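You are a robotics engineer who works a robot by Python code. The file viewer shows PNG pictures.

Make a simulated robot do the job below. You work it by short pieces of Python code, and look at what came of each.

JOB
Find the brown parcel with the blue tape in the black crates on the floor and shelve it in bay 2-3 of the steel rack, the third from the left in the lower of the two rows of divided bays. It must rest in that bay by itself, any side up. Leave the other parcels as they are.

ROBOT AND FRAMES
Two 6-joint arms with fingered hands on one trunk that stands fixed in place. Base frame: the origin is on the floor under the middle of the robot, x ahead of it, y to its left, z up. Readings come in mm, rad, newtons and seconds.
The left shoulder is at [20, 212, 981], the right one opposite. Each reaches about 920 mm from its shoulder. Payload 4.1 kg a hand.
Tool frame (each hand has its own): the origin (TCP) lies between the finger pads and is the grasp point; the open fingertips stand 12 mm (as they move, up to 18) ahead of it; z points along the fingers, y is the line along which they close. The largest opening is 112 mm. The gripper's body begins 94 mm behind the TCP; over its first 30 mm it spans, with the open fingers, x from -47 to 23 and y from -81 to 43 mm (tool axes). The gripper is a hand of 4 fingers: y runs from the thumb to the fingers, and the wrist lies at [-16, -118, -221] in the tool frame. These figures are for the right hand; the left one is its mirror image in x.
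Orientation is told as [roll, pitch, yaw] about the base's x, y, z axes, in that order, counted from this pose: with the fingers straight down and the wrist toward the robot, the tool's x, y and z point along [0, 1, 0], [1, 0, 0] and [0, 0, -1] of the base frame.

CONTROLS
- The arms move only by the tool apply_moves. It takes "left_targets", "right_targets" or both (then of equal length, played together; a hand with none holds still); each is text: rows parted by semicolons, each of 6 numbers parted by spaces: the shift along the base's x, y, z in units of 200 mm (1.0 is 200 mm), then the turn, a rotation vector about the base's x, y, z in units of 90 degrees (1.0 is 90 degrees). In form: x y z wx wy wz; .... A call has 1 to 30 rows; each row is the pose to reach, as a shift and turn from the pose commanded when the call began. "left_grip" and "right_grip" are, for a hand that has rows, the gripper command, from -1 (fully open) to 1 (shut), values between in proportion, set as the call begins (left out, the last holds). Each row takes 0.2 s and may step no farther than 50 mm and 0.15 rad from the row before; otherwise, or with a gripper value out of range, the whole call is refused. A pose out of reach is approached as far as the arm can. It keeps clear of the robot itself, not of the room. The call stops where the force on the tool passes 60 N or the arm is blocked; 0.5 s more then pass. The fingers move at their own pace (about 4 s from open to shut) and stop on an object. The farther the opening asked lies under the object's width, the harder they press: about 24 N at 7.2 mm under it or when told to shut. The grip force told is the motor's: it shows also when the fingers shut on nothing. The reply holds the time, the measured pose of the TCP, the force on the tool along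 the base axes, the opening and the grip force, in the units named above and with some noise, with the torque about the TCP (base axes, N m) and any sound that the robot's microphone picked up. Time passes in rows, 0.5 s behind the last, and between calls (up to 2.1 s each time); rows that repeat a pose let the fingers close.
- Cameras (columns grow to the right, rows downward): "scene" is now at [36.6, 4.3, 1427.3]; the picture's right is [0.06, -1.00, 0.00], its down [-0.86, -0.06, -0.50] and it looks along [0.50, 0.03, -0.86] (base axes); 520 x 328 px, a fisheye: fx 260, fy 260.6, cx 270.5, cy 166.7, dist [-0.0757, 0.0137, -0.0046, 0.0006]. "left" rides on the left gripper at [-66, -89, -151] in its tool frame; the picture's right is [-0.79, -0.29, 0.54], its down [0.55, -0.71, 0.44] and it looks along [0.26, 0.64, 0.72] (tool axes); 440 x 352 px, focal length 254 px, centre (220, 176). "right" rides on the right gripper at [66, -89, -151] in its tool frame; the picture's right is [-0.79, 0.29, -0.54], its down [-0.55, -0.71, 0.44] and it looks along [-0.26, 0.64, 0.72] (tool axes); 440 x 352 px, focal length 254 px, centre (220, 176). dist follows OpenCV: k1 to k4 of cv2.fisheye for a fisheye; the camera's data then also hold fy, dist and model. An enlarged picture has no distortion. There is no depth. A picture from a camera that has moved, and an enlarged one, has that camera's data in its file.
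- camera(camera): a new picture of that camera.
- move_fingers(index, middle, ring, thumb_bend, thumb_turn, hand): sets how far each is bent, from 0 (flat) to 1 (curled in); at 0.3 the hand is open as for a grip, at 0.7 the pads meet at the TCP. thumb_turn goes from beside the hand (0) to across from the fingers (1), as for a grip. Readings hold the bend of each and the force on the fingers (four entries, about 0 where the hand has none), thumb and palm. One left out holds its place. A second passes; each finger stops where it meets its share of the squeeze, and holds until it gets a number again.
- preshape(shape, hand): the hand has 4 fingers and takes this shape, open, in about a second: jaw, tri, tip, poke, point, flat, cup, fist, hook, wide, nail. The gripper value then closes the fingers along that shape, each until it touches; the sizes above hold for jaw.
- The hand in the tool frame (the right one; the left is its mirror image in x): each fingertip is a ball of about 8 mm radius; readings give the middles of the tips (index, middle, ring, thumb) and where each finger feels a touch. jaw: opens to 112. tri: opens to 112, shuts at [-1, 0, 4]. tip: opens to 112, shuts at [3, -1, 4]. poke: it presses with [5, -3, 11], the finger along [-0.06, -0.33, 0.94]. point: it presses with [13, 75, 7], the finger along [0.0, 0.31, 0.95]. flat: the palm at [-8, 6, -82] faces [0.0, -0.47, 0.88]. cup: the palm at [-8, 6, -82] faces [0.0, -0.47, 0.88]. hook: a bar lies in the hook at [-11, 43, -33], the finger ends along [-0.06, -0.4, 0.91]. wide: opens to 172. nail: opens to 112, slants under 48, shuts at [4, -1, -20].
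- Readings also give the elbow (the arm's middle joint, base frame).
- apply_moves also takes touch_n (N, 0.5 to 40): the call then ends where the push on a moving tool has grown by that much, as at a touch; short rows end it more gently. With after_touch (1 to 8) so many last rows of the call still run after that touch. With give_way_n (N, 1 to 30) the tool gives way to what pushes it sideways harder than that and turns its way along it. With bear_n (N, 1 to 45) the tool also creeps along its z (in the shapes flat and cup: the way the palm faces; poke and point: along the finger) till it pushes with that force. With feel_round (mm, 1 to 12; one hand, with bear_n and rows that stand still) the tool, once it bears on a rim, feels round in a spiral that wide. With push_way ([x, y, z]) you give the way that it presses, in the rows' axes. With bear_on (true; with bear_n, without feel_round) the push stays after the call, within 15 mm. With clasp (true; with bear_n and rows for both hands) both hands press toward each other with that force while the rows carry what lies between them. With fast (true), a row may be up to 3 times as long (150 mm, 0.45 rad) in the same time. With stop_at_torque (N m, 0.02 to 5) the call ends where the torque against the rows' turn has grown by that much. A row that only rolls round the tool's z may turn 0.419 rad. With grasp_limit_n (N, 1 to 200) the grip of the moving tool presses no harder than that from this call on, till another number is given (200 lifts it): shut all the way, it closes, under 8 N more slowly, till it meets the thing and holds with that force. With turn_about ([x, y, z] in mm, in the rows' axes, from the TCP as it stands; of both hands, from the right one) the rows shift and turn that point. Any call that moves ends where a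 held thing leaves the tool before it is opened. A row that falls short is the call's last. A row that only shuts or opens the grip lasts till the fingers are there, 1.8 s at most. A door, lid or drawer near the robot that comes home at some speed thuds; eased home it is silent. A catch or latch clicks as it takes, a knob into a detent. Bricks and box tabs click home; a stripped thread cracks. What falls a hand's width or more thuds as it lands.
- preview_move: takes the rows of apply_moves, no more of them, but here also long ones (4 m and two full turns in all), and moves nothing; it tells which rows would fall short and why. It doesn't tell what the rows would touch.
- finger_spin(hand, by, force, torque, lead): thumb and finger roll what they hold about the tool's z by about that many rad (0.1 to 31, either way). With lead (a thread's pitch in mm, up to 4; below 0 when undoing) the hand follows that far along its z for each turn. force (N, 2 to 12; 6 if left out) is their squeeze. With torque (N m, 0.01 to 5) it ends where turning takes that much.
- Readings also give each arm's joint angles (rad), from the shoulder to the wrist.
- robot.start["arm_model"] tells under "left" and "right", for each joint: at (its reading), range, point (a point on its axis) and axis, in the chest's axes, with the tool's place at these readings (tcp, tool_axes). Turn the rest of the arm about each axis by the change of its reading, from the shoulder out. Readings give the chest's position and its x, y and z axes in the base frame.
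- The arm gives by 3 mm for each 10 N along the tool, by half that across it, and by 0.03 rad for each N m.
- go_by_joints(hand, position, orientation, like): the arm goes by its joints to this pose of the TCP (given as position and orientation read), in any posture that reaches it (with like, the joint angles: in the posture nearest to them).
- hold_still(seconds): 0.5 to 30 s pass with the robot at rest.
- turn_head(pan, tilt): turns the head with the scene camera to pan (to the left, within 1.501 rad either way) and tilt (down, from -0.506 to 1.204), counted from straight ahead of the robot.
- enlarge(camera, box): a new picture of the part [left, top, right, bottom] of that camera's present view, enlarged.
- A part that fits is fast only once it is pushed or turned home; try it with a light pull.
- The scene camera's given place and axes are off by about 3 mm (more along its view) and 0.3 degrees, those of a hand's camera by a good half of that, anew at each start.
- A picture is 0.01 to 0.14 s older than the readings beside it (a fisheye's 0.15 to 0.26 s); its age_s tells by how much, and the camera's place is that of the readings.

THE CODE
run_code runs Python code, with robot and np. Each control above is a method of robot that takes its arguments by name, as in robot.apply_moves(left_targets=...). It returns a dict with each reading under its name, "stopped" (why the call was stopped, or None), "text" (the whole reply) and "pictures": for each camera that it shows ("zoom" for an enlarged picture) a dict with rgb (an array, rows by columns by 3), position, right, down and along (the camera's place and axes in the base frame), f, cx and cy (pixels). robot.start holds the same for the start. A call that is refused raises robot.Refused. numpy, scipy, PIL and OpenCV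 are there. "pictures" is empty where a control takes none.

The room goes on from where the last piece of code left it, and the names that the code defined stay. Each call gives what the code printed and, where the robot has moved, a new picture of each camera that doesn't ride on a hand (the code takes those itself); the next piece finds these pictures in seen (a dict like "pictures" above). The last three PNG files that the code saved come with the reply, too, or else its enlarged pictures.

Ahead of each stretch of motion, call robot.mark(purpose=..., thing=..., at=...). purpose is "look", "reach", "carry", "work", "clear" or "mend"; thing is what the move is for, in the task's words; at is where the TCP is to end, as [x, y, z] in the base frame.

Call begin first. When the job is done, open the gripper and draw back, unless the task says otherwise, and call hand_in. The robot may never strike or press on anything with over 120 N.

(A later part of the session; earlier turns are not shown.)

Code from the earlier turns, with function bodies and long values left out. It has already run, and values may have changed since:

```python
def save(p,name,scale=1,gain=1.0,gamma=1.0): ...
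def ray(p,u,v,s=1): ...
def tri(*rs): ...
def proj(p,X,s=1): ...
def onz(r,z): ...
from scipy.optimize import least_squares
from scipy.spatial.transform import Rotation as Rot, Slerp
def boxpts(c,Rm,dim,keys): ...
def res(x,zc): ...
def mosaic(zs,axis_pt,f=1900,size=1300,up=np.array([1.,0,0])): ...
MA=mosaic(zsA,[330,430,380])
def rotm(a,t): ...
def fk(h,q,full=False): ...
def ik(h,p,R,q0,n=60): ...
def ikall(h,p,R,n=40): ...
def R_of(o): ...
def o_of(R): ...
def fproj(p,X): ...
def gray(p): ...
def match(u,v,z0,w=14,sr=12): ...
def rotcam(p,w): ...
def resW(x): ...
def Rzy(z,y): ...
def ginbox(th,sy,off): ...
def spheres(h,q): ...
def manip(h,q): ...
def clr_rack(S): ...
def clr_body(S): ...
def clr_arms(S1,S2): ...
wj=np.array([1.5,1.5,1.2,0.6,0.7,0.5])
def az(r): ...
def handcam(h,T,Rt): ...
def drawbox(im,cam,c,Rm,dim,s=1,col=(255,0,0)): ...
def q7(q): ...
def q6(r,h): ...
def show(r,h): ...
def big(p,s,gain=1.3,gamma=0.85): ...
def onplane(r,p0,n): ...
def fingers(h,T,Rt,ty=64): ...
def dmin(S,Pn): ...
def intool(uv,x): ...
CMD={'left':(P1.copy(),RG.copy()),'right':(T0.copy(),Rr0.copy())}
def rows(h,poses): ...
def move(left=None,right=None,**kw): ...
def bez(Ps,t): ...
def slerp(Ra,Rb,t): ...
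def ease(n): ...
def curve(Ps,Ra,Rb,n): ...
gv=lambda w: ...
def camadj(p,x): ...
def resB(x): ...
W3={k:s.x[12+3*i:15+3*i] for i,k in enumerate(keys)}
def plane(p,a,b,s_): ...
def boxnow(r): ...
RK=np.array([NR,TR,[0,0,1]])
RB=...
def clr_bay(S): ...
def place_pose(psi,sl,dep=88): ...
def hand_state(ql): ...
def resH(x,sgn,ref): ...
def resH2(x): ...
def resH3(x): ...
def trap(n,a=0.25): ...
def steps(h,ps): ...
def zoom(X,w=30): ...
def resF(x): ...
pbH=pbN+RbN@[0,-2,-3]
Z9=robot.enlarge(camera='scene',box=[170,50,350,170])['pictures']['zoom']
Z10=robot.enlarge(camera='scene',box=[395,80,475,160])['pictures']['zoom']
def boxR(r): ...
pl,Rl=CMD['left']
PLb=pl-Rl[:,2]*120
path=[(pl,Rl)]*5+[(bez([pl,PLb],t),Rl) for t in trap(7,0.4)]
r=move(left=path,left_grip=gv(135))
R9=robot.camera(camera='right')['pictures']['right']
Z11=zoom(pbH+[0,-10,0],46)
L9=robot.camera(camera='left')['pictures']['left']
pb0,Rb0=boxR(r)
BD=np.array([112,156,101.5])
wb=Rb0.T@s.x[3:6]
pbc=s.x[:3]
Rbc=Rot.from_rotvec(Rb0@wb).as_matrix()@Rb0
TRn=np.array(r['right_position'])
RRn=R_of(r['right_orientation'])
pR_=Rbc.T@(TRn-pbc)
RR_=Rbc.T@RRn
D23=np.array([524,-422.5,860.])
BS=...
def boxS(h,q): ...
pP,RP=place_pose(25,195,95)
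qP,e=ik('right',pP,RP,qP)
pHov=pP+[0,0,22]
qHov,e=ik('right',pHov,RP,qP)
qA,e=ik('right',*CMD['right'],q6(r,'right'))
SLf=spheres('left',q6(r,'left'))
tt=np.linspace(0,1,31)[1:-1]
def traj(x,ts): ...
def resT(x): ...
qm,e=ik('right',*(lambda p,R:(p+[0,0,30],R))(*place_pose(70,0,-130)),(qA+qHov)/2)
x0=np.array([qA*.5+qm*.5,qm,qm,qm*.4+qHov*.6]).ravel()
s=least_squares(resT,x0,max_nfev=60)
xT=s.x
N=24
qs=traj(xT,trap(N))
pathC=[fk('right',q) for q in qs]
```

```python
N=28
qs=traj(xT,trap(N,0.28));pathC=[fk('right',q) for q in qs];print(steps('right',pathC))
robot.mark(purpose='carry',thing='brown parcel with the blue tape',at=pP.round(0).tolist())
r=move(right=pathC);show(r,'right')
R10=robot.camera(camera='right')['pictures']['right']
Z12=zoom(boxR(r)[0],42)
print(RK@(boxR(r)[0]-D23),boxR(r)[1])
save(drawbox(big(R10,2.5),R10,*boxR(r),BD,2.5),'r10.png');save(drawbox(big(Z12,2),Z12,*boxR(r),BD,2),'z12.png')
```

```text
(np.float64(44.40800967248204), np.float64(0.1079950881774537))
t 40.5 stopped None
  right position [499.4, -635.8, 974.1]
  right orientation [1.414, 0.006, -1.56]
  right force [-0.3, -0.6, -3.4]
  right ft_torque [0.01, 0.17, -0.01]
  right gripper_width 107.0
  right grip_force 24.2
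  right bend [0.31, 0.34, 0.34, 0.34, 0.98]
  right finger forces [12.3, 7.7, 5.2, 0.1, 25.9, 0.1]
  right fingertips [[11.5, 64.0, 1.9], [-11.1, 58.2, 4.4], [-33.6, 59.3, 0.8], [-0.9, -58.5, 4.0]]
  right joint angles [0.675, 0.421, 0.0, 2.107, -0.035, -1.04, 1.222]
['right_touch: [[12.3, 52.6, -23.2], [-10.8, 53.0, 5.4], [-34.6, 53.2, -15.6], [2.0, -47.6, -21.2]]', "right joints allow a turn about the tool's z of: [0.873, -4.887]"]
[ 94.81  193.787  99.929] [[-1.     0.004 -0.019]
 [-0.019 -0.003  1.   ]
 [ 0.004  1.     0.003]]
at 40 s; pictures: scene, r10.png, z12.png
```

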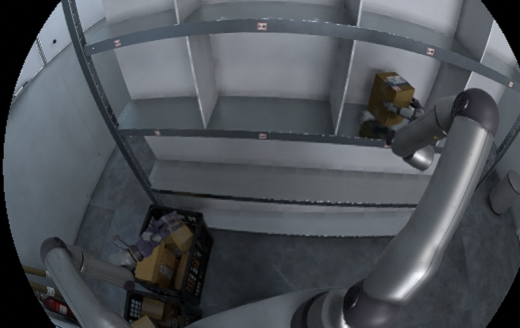

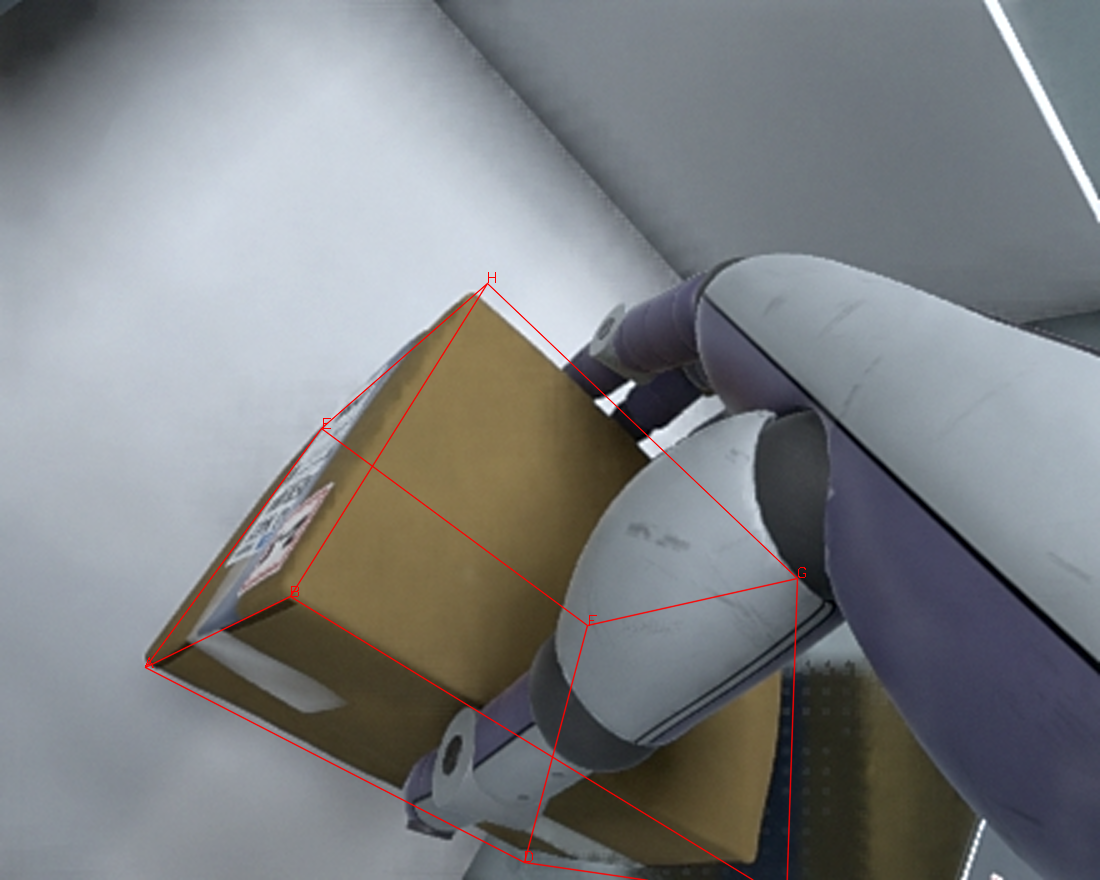

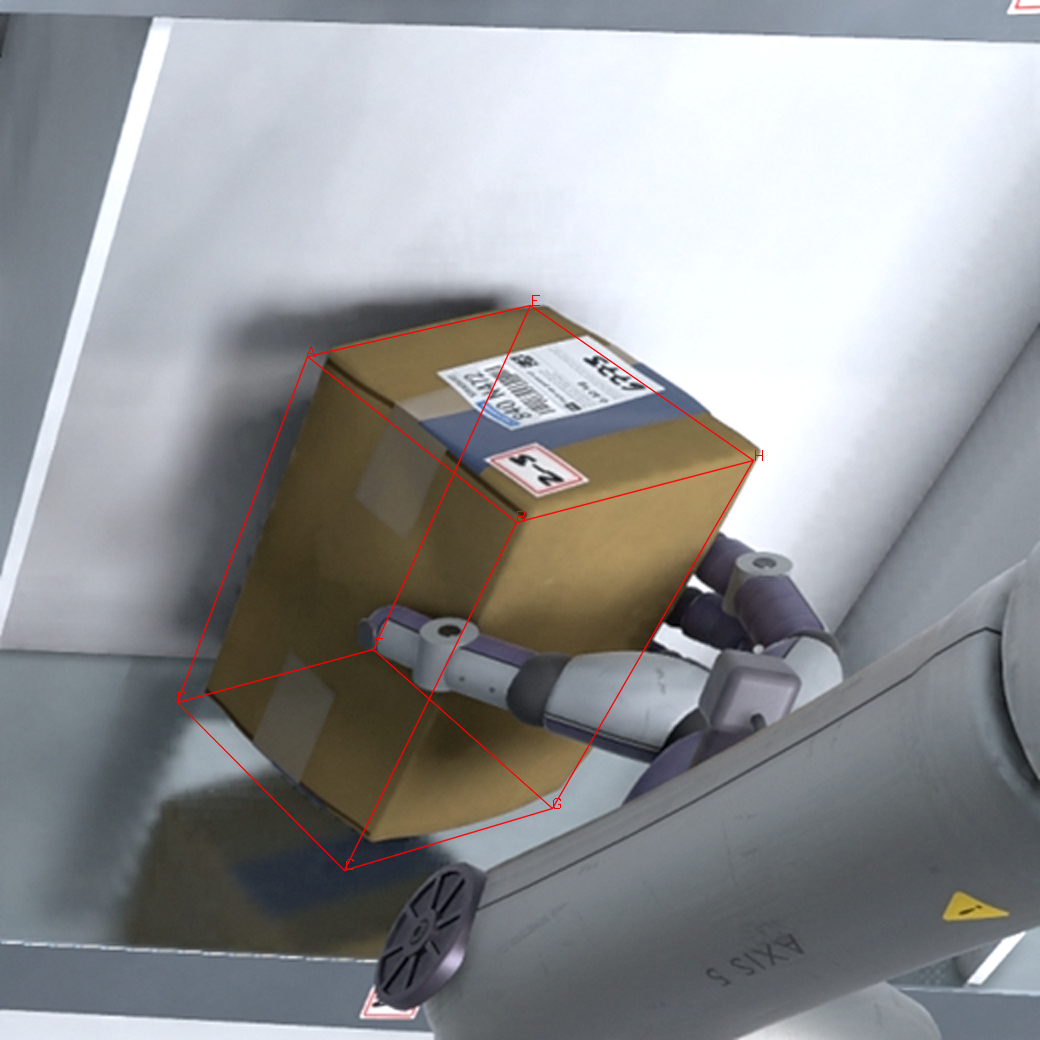

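```python
p0,R0c=CMD['right']
path=[(p0-[0,0,d],R0c) for d in(4,9,14,18,21,23.5,26,28.5,31,33.5)]
robot.mark(purpose='carry',thing='brown parcel with the blue tape',at=pP.round(0).tolist())
r=move(right=path,touch_n=4.5);show(r,'right')
R11=robot.camera(camera='right')['pictures']['right']
Z12=zoom(boxR(r)[0],42)
print(RK@(boxR(r)[0]-D23))
save(big(R11,2.5),'r10.png');save(big(Z12,2),'z12.png')
```

```text
t 43.0 stopped stopped in row 10 (right hand): the force on the tool changed by as much as was asked; the commanded pose now lies on the row's line, as far along as the tool got
  right position [499.0, -637.9, 947.8]
  right orientation [1.413, 0.003, -1.557]
  right force [-0.4, 0.7, -1.6]
  right ft_torque [-0.03, 0.18, -0.01]
  right gripper_width 106.2
  right grip_force 23.9
  right bend [0.31, 0.34, 0.34, 0.34, 0.97]
  right finger forces [12.0, 7.6, 5.2, 0.1, 25.6, 0.0]
  right fingertips [[12.4, 64.1, 1.4], [-11.1, 58.2, 4.4], [-34.0, 57.6, 1.0], [1.0, -58.6, 3.9]]
  right joint angles [0.696, 0.487, 0.0, 2.108, -0.056, -1.108, 1.229]
['right_touch: [[12.2, 52.1, -23.6], [-11.0, 51.3, 5.0], [-33.9, 53.0, -15.5], [2.1, -49.1, -22.9]]', "right joints allow a turn about the tool's z of: [0.873, -4.712]", "stopped in row 10 (right hand): the force on the tool changed by as much as was asked; the commanded pose now lies on the row's line, as far along as the tool got"]
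[ 95.271 195.821  73.604]
at 43 s; pictures: scene, r10.png, z12.png
```

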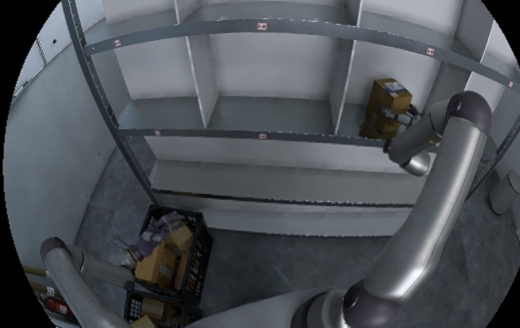

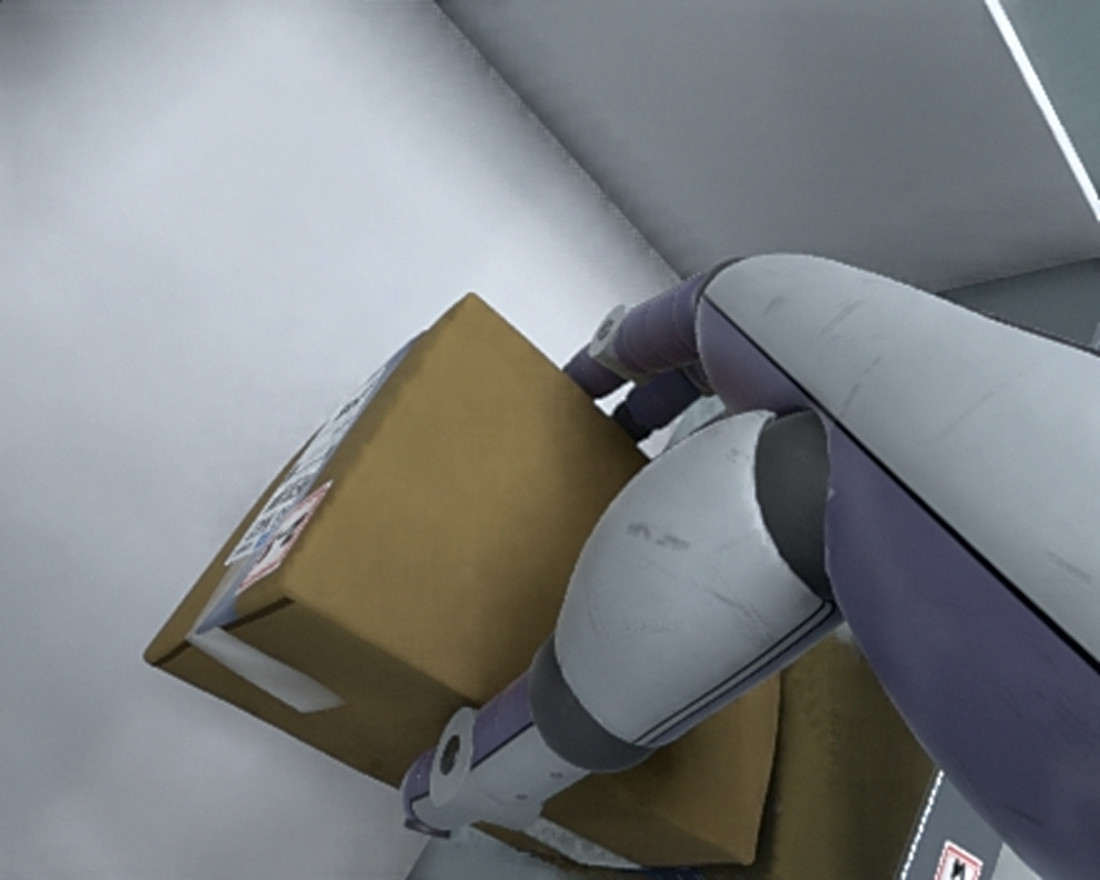

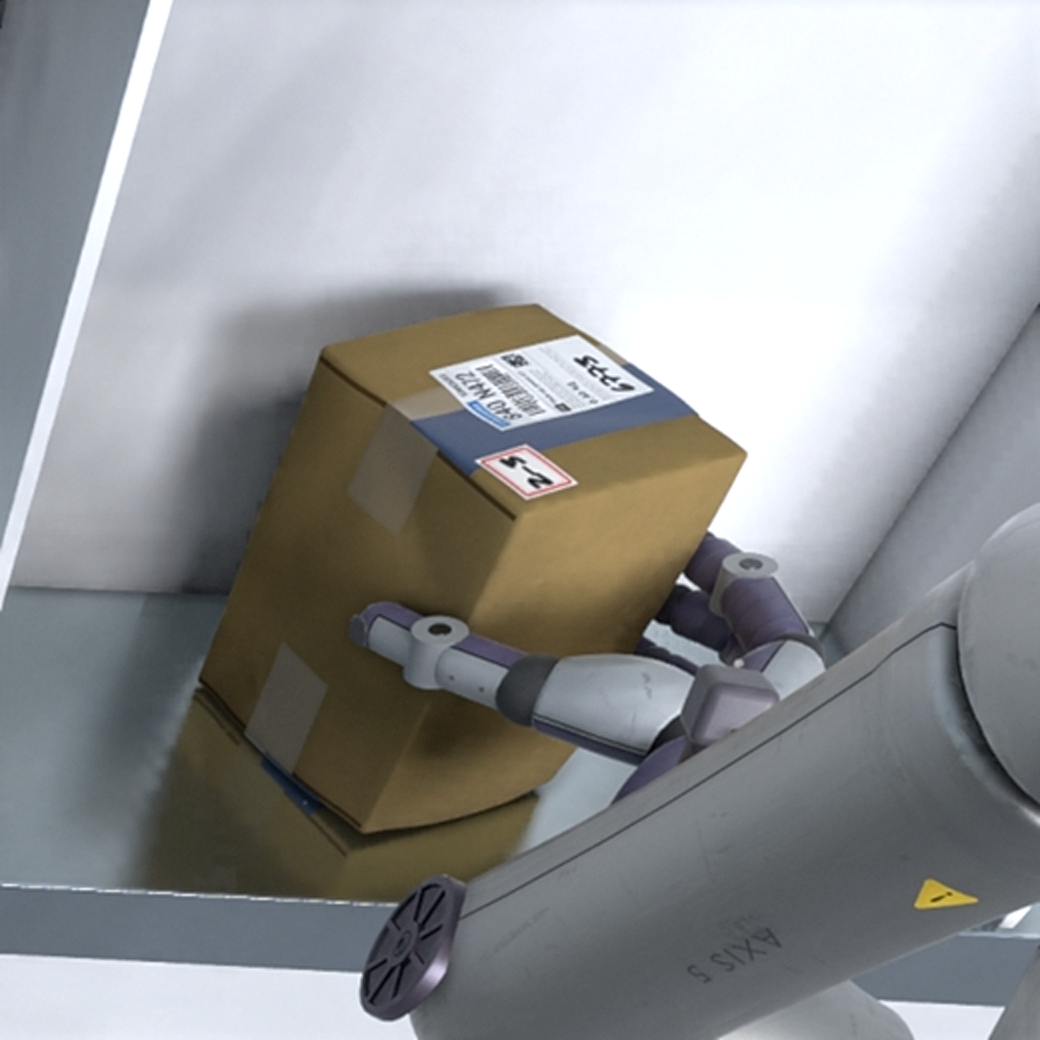

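```python
p0=CMD['right'][0];CMD['right']=(p0,R0c)
p1=p0-[0,0,1.0];pB=p1-R0c[:,2]*175
q=q6(r,'right')
for b in(40,90,140,175):
    q,e=ik('right',p1-R0c[:,2]*b,R0c,q);print(b,q.round(2),round(e,4),round(clr_bay(spheres('right',q))),round(clr_body(spheres('right',q))))
path=[(p1,R0c)]*5+[(bez([p1,pB],t),R0c) for t in trap(9,0.45)]
pv=robot.preview_move(right_targets=rows('right',path))['text'];print(pv)
if pv.startswith('every row'):
    robot.mark(purpose='clear',thing='brown parcel with the blue tape',at=pB.round(0).tolist())
    pbF,RbF=boxR(r)
    r=move(right=path,right_grip=-1);show(r,'right')
    R12=robot.camera(camera='right')['pictures']['right']
    Z13=zoom(pbF,60)
    Z14=zoom([400,400,330],45)
    save(big(R12,2.5),'r10.png');save(big(Z13,2,1.1),'z12.png');save(big(Z14,2,1.8),'z14.png')
```

```text
40 [ 0.77  0.43  2.22 -0.13 -1.17  1.26] 0.0 45 261
90 [ 0.87  0.36  2.34 -0.23 -1.22  1.3 ] 0.0 56 247
140 [ 1.    0.29  2.44 -0.36 -1.27  1.34] 0.0 73 241
175 [ 1.1   0.25  2.5  -0.47 -1.31  1.38] 0.0001 86 241
every row is in reach
right fingertips at the last pose, as now bent (base frame): [[330.0, -702.0, 985.0], [330.0, -696.0, 961.0], [322.0, -696.0, 939.0], [330.0, -579.0, 974.0]]
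t 46.3 stopped None
  right position [326.8, -638.6, 973.7]
  right orientation [1.419, 0.004, -1.559]
  right force [0.3, -0.8, 0.1]
  right ft_torque [0.02, -0.03, 0.01]
  right gripper_width 172.0
  right grip_force 0.0
  right bend [0.12, 0.14, 0.11, 0.0, 1.0]
  right finger forces [0.0, 0.0, 0.0, 0.0, 0.0, 0.0]
  right fingertips [[15.5, 92.3, -19.4], [-10.4, 94.4, -19.1], [-36.7, 94.1, -23.4], [-0.7, -93.0, -18.0]]
  right joint angles [1.101, 0.253, 0.0, 2.501, -0.471, -1.311, 1.375]
["right joints allow a turn about the tool's z of: [0.873, -5.061]"]
Traceback (most recent call last):
  File "code44", line 15, in <module>
    Z14=zoom([400,400,330],45)
  File "code34", line 14, in zoom
    return robot.enlarge(camera='scene',box=[u-w,v-w,u+w,v+w])['pictures']['zoom']
           ~~~~~~~~~~~~~^^^^^^^^^^^^^^^^^^^^^^^^^^^^^^^^^^^^^^
Refused: 329 is not a number from 0 to 328
at 46 s; pictures: scene, 130_zoom.png
```

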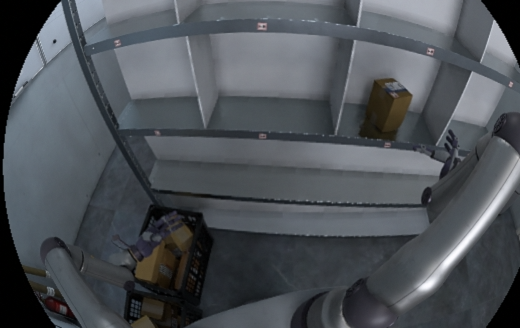

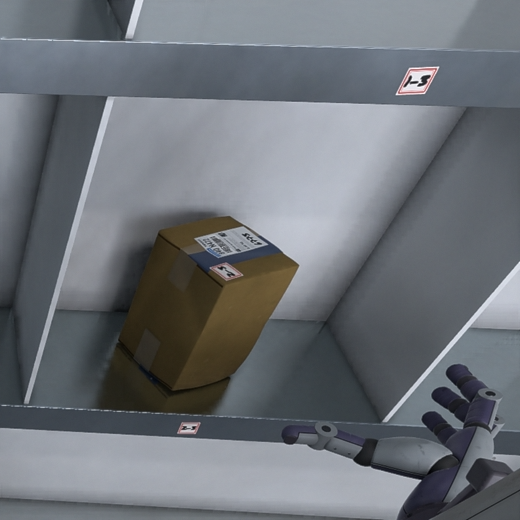

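```python
zsC=[robot.enlarge(camera='scene',box=[u-30,v-30,u+30,v+30])['pictures']['zoom'] for u in (140,190) for v in (225,265,298)]
zsC.append(robot.enlarge(camera='scene',box=[100,268,220,328])['pictures']['zoom'])
MC=mosaic(zsC,[330,430,380])
save(np.hstack([MA['rgb'][:1150,330:1250],MC['rgb'][:1150,330:1250]]),'cmp.png',0.8,1.7,0.8)
for n,uv in dict(C=(172,391),D=(118,340),G=(232,375)).items():print(n,(RK@(onz(ray(Z13,*uv),860)-D23)).round(0))
print('nfar expected',(proj(MC,W3['nfar'])[0]+[920-330,0])*0.8,(proj(MC,W3['ncorner'])[0]+[920-330,0])*0.8)
```

```text
C [ 34. 182.   0.]
D [126. 134.   0.]
G [ 68. 262.   0.]
nfar expected [793.912 705.954] [985.625 723.386]
at 46 s; pictures: cmp.png
```

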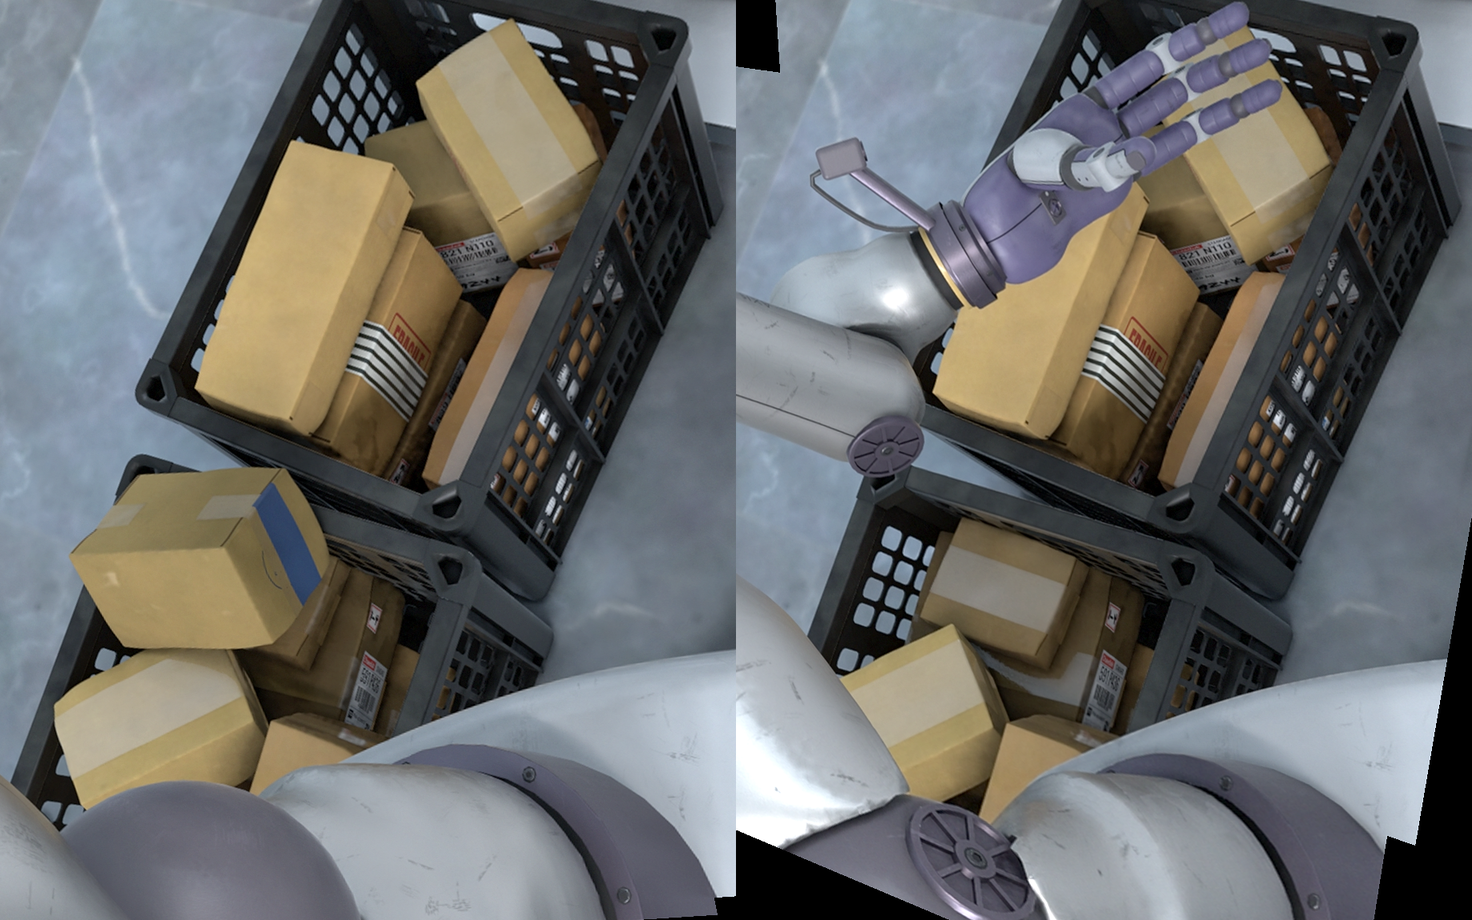

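Request:
hand_in()

```text
Handed in.
```

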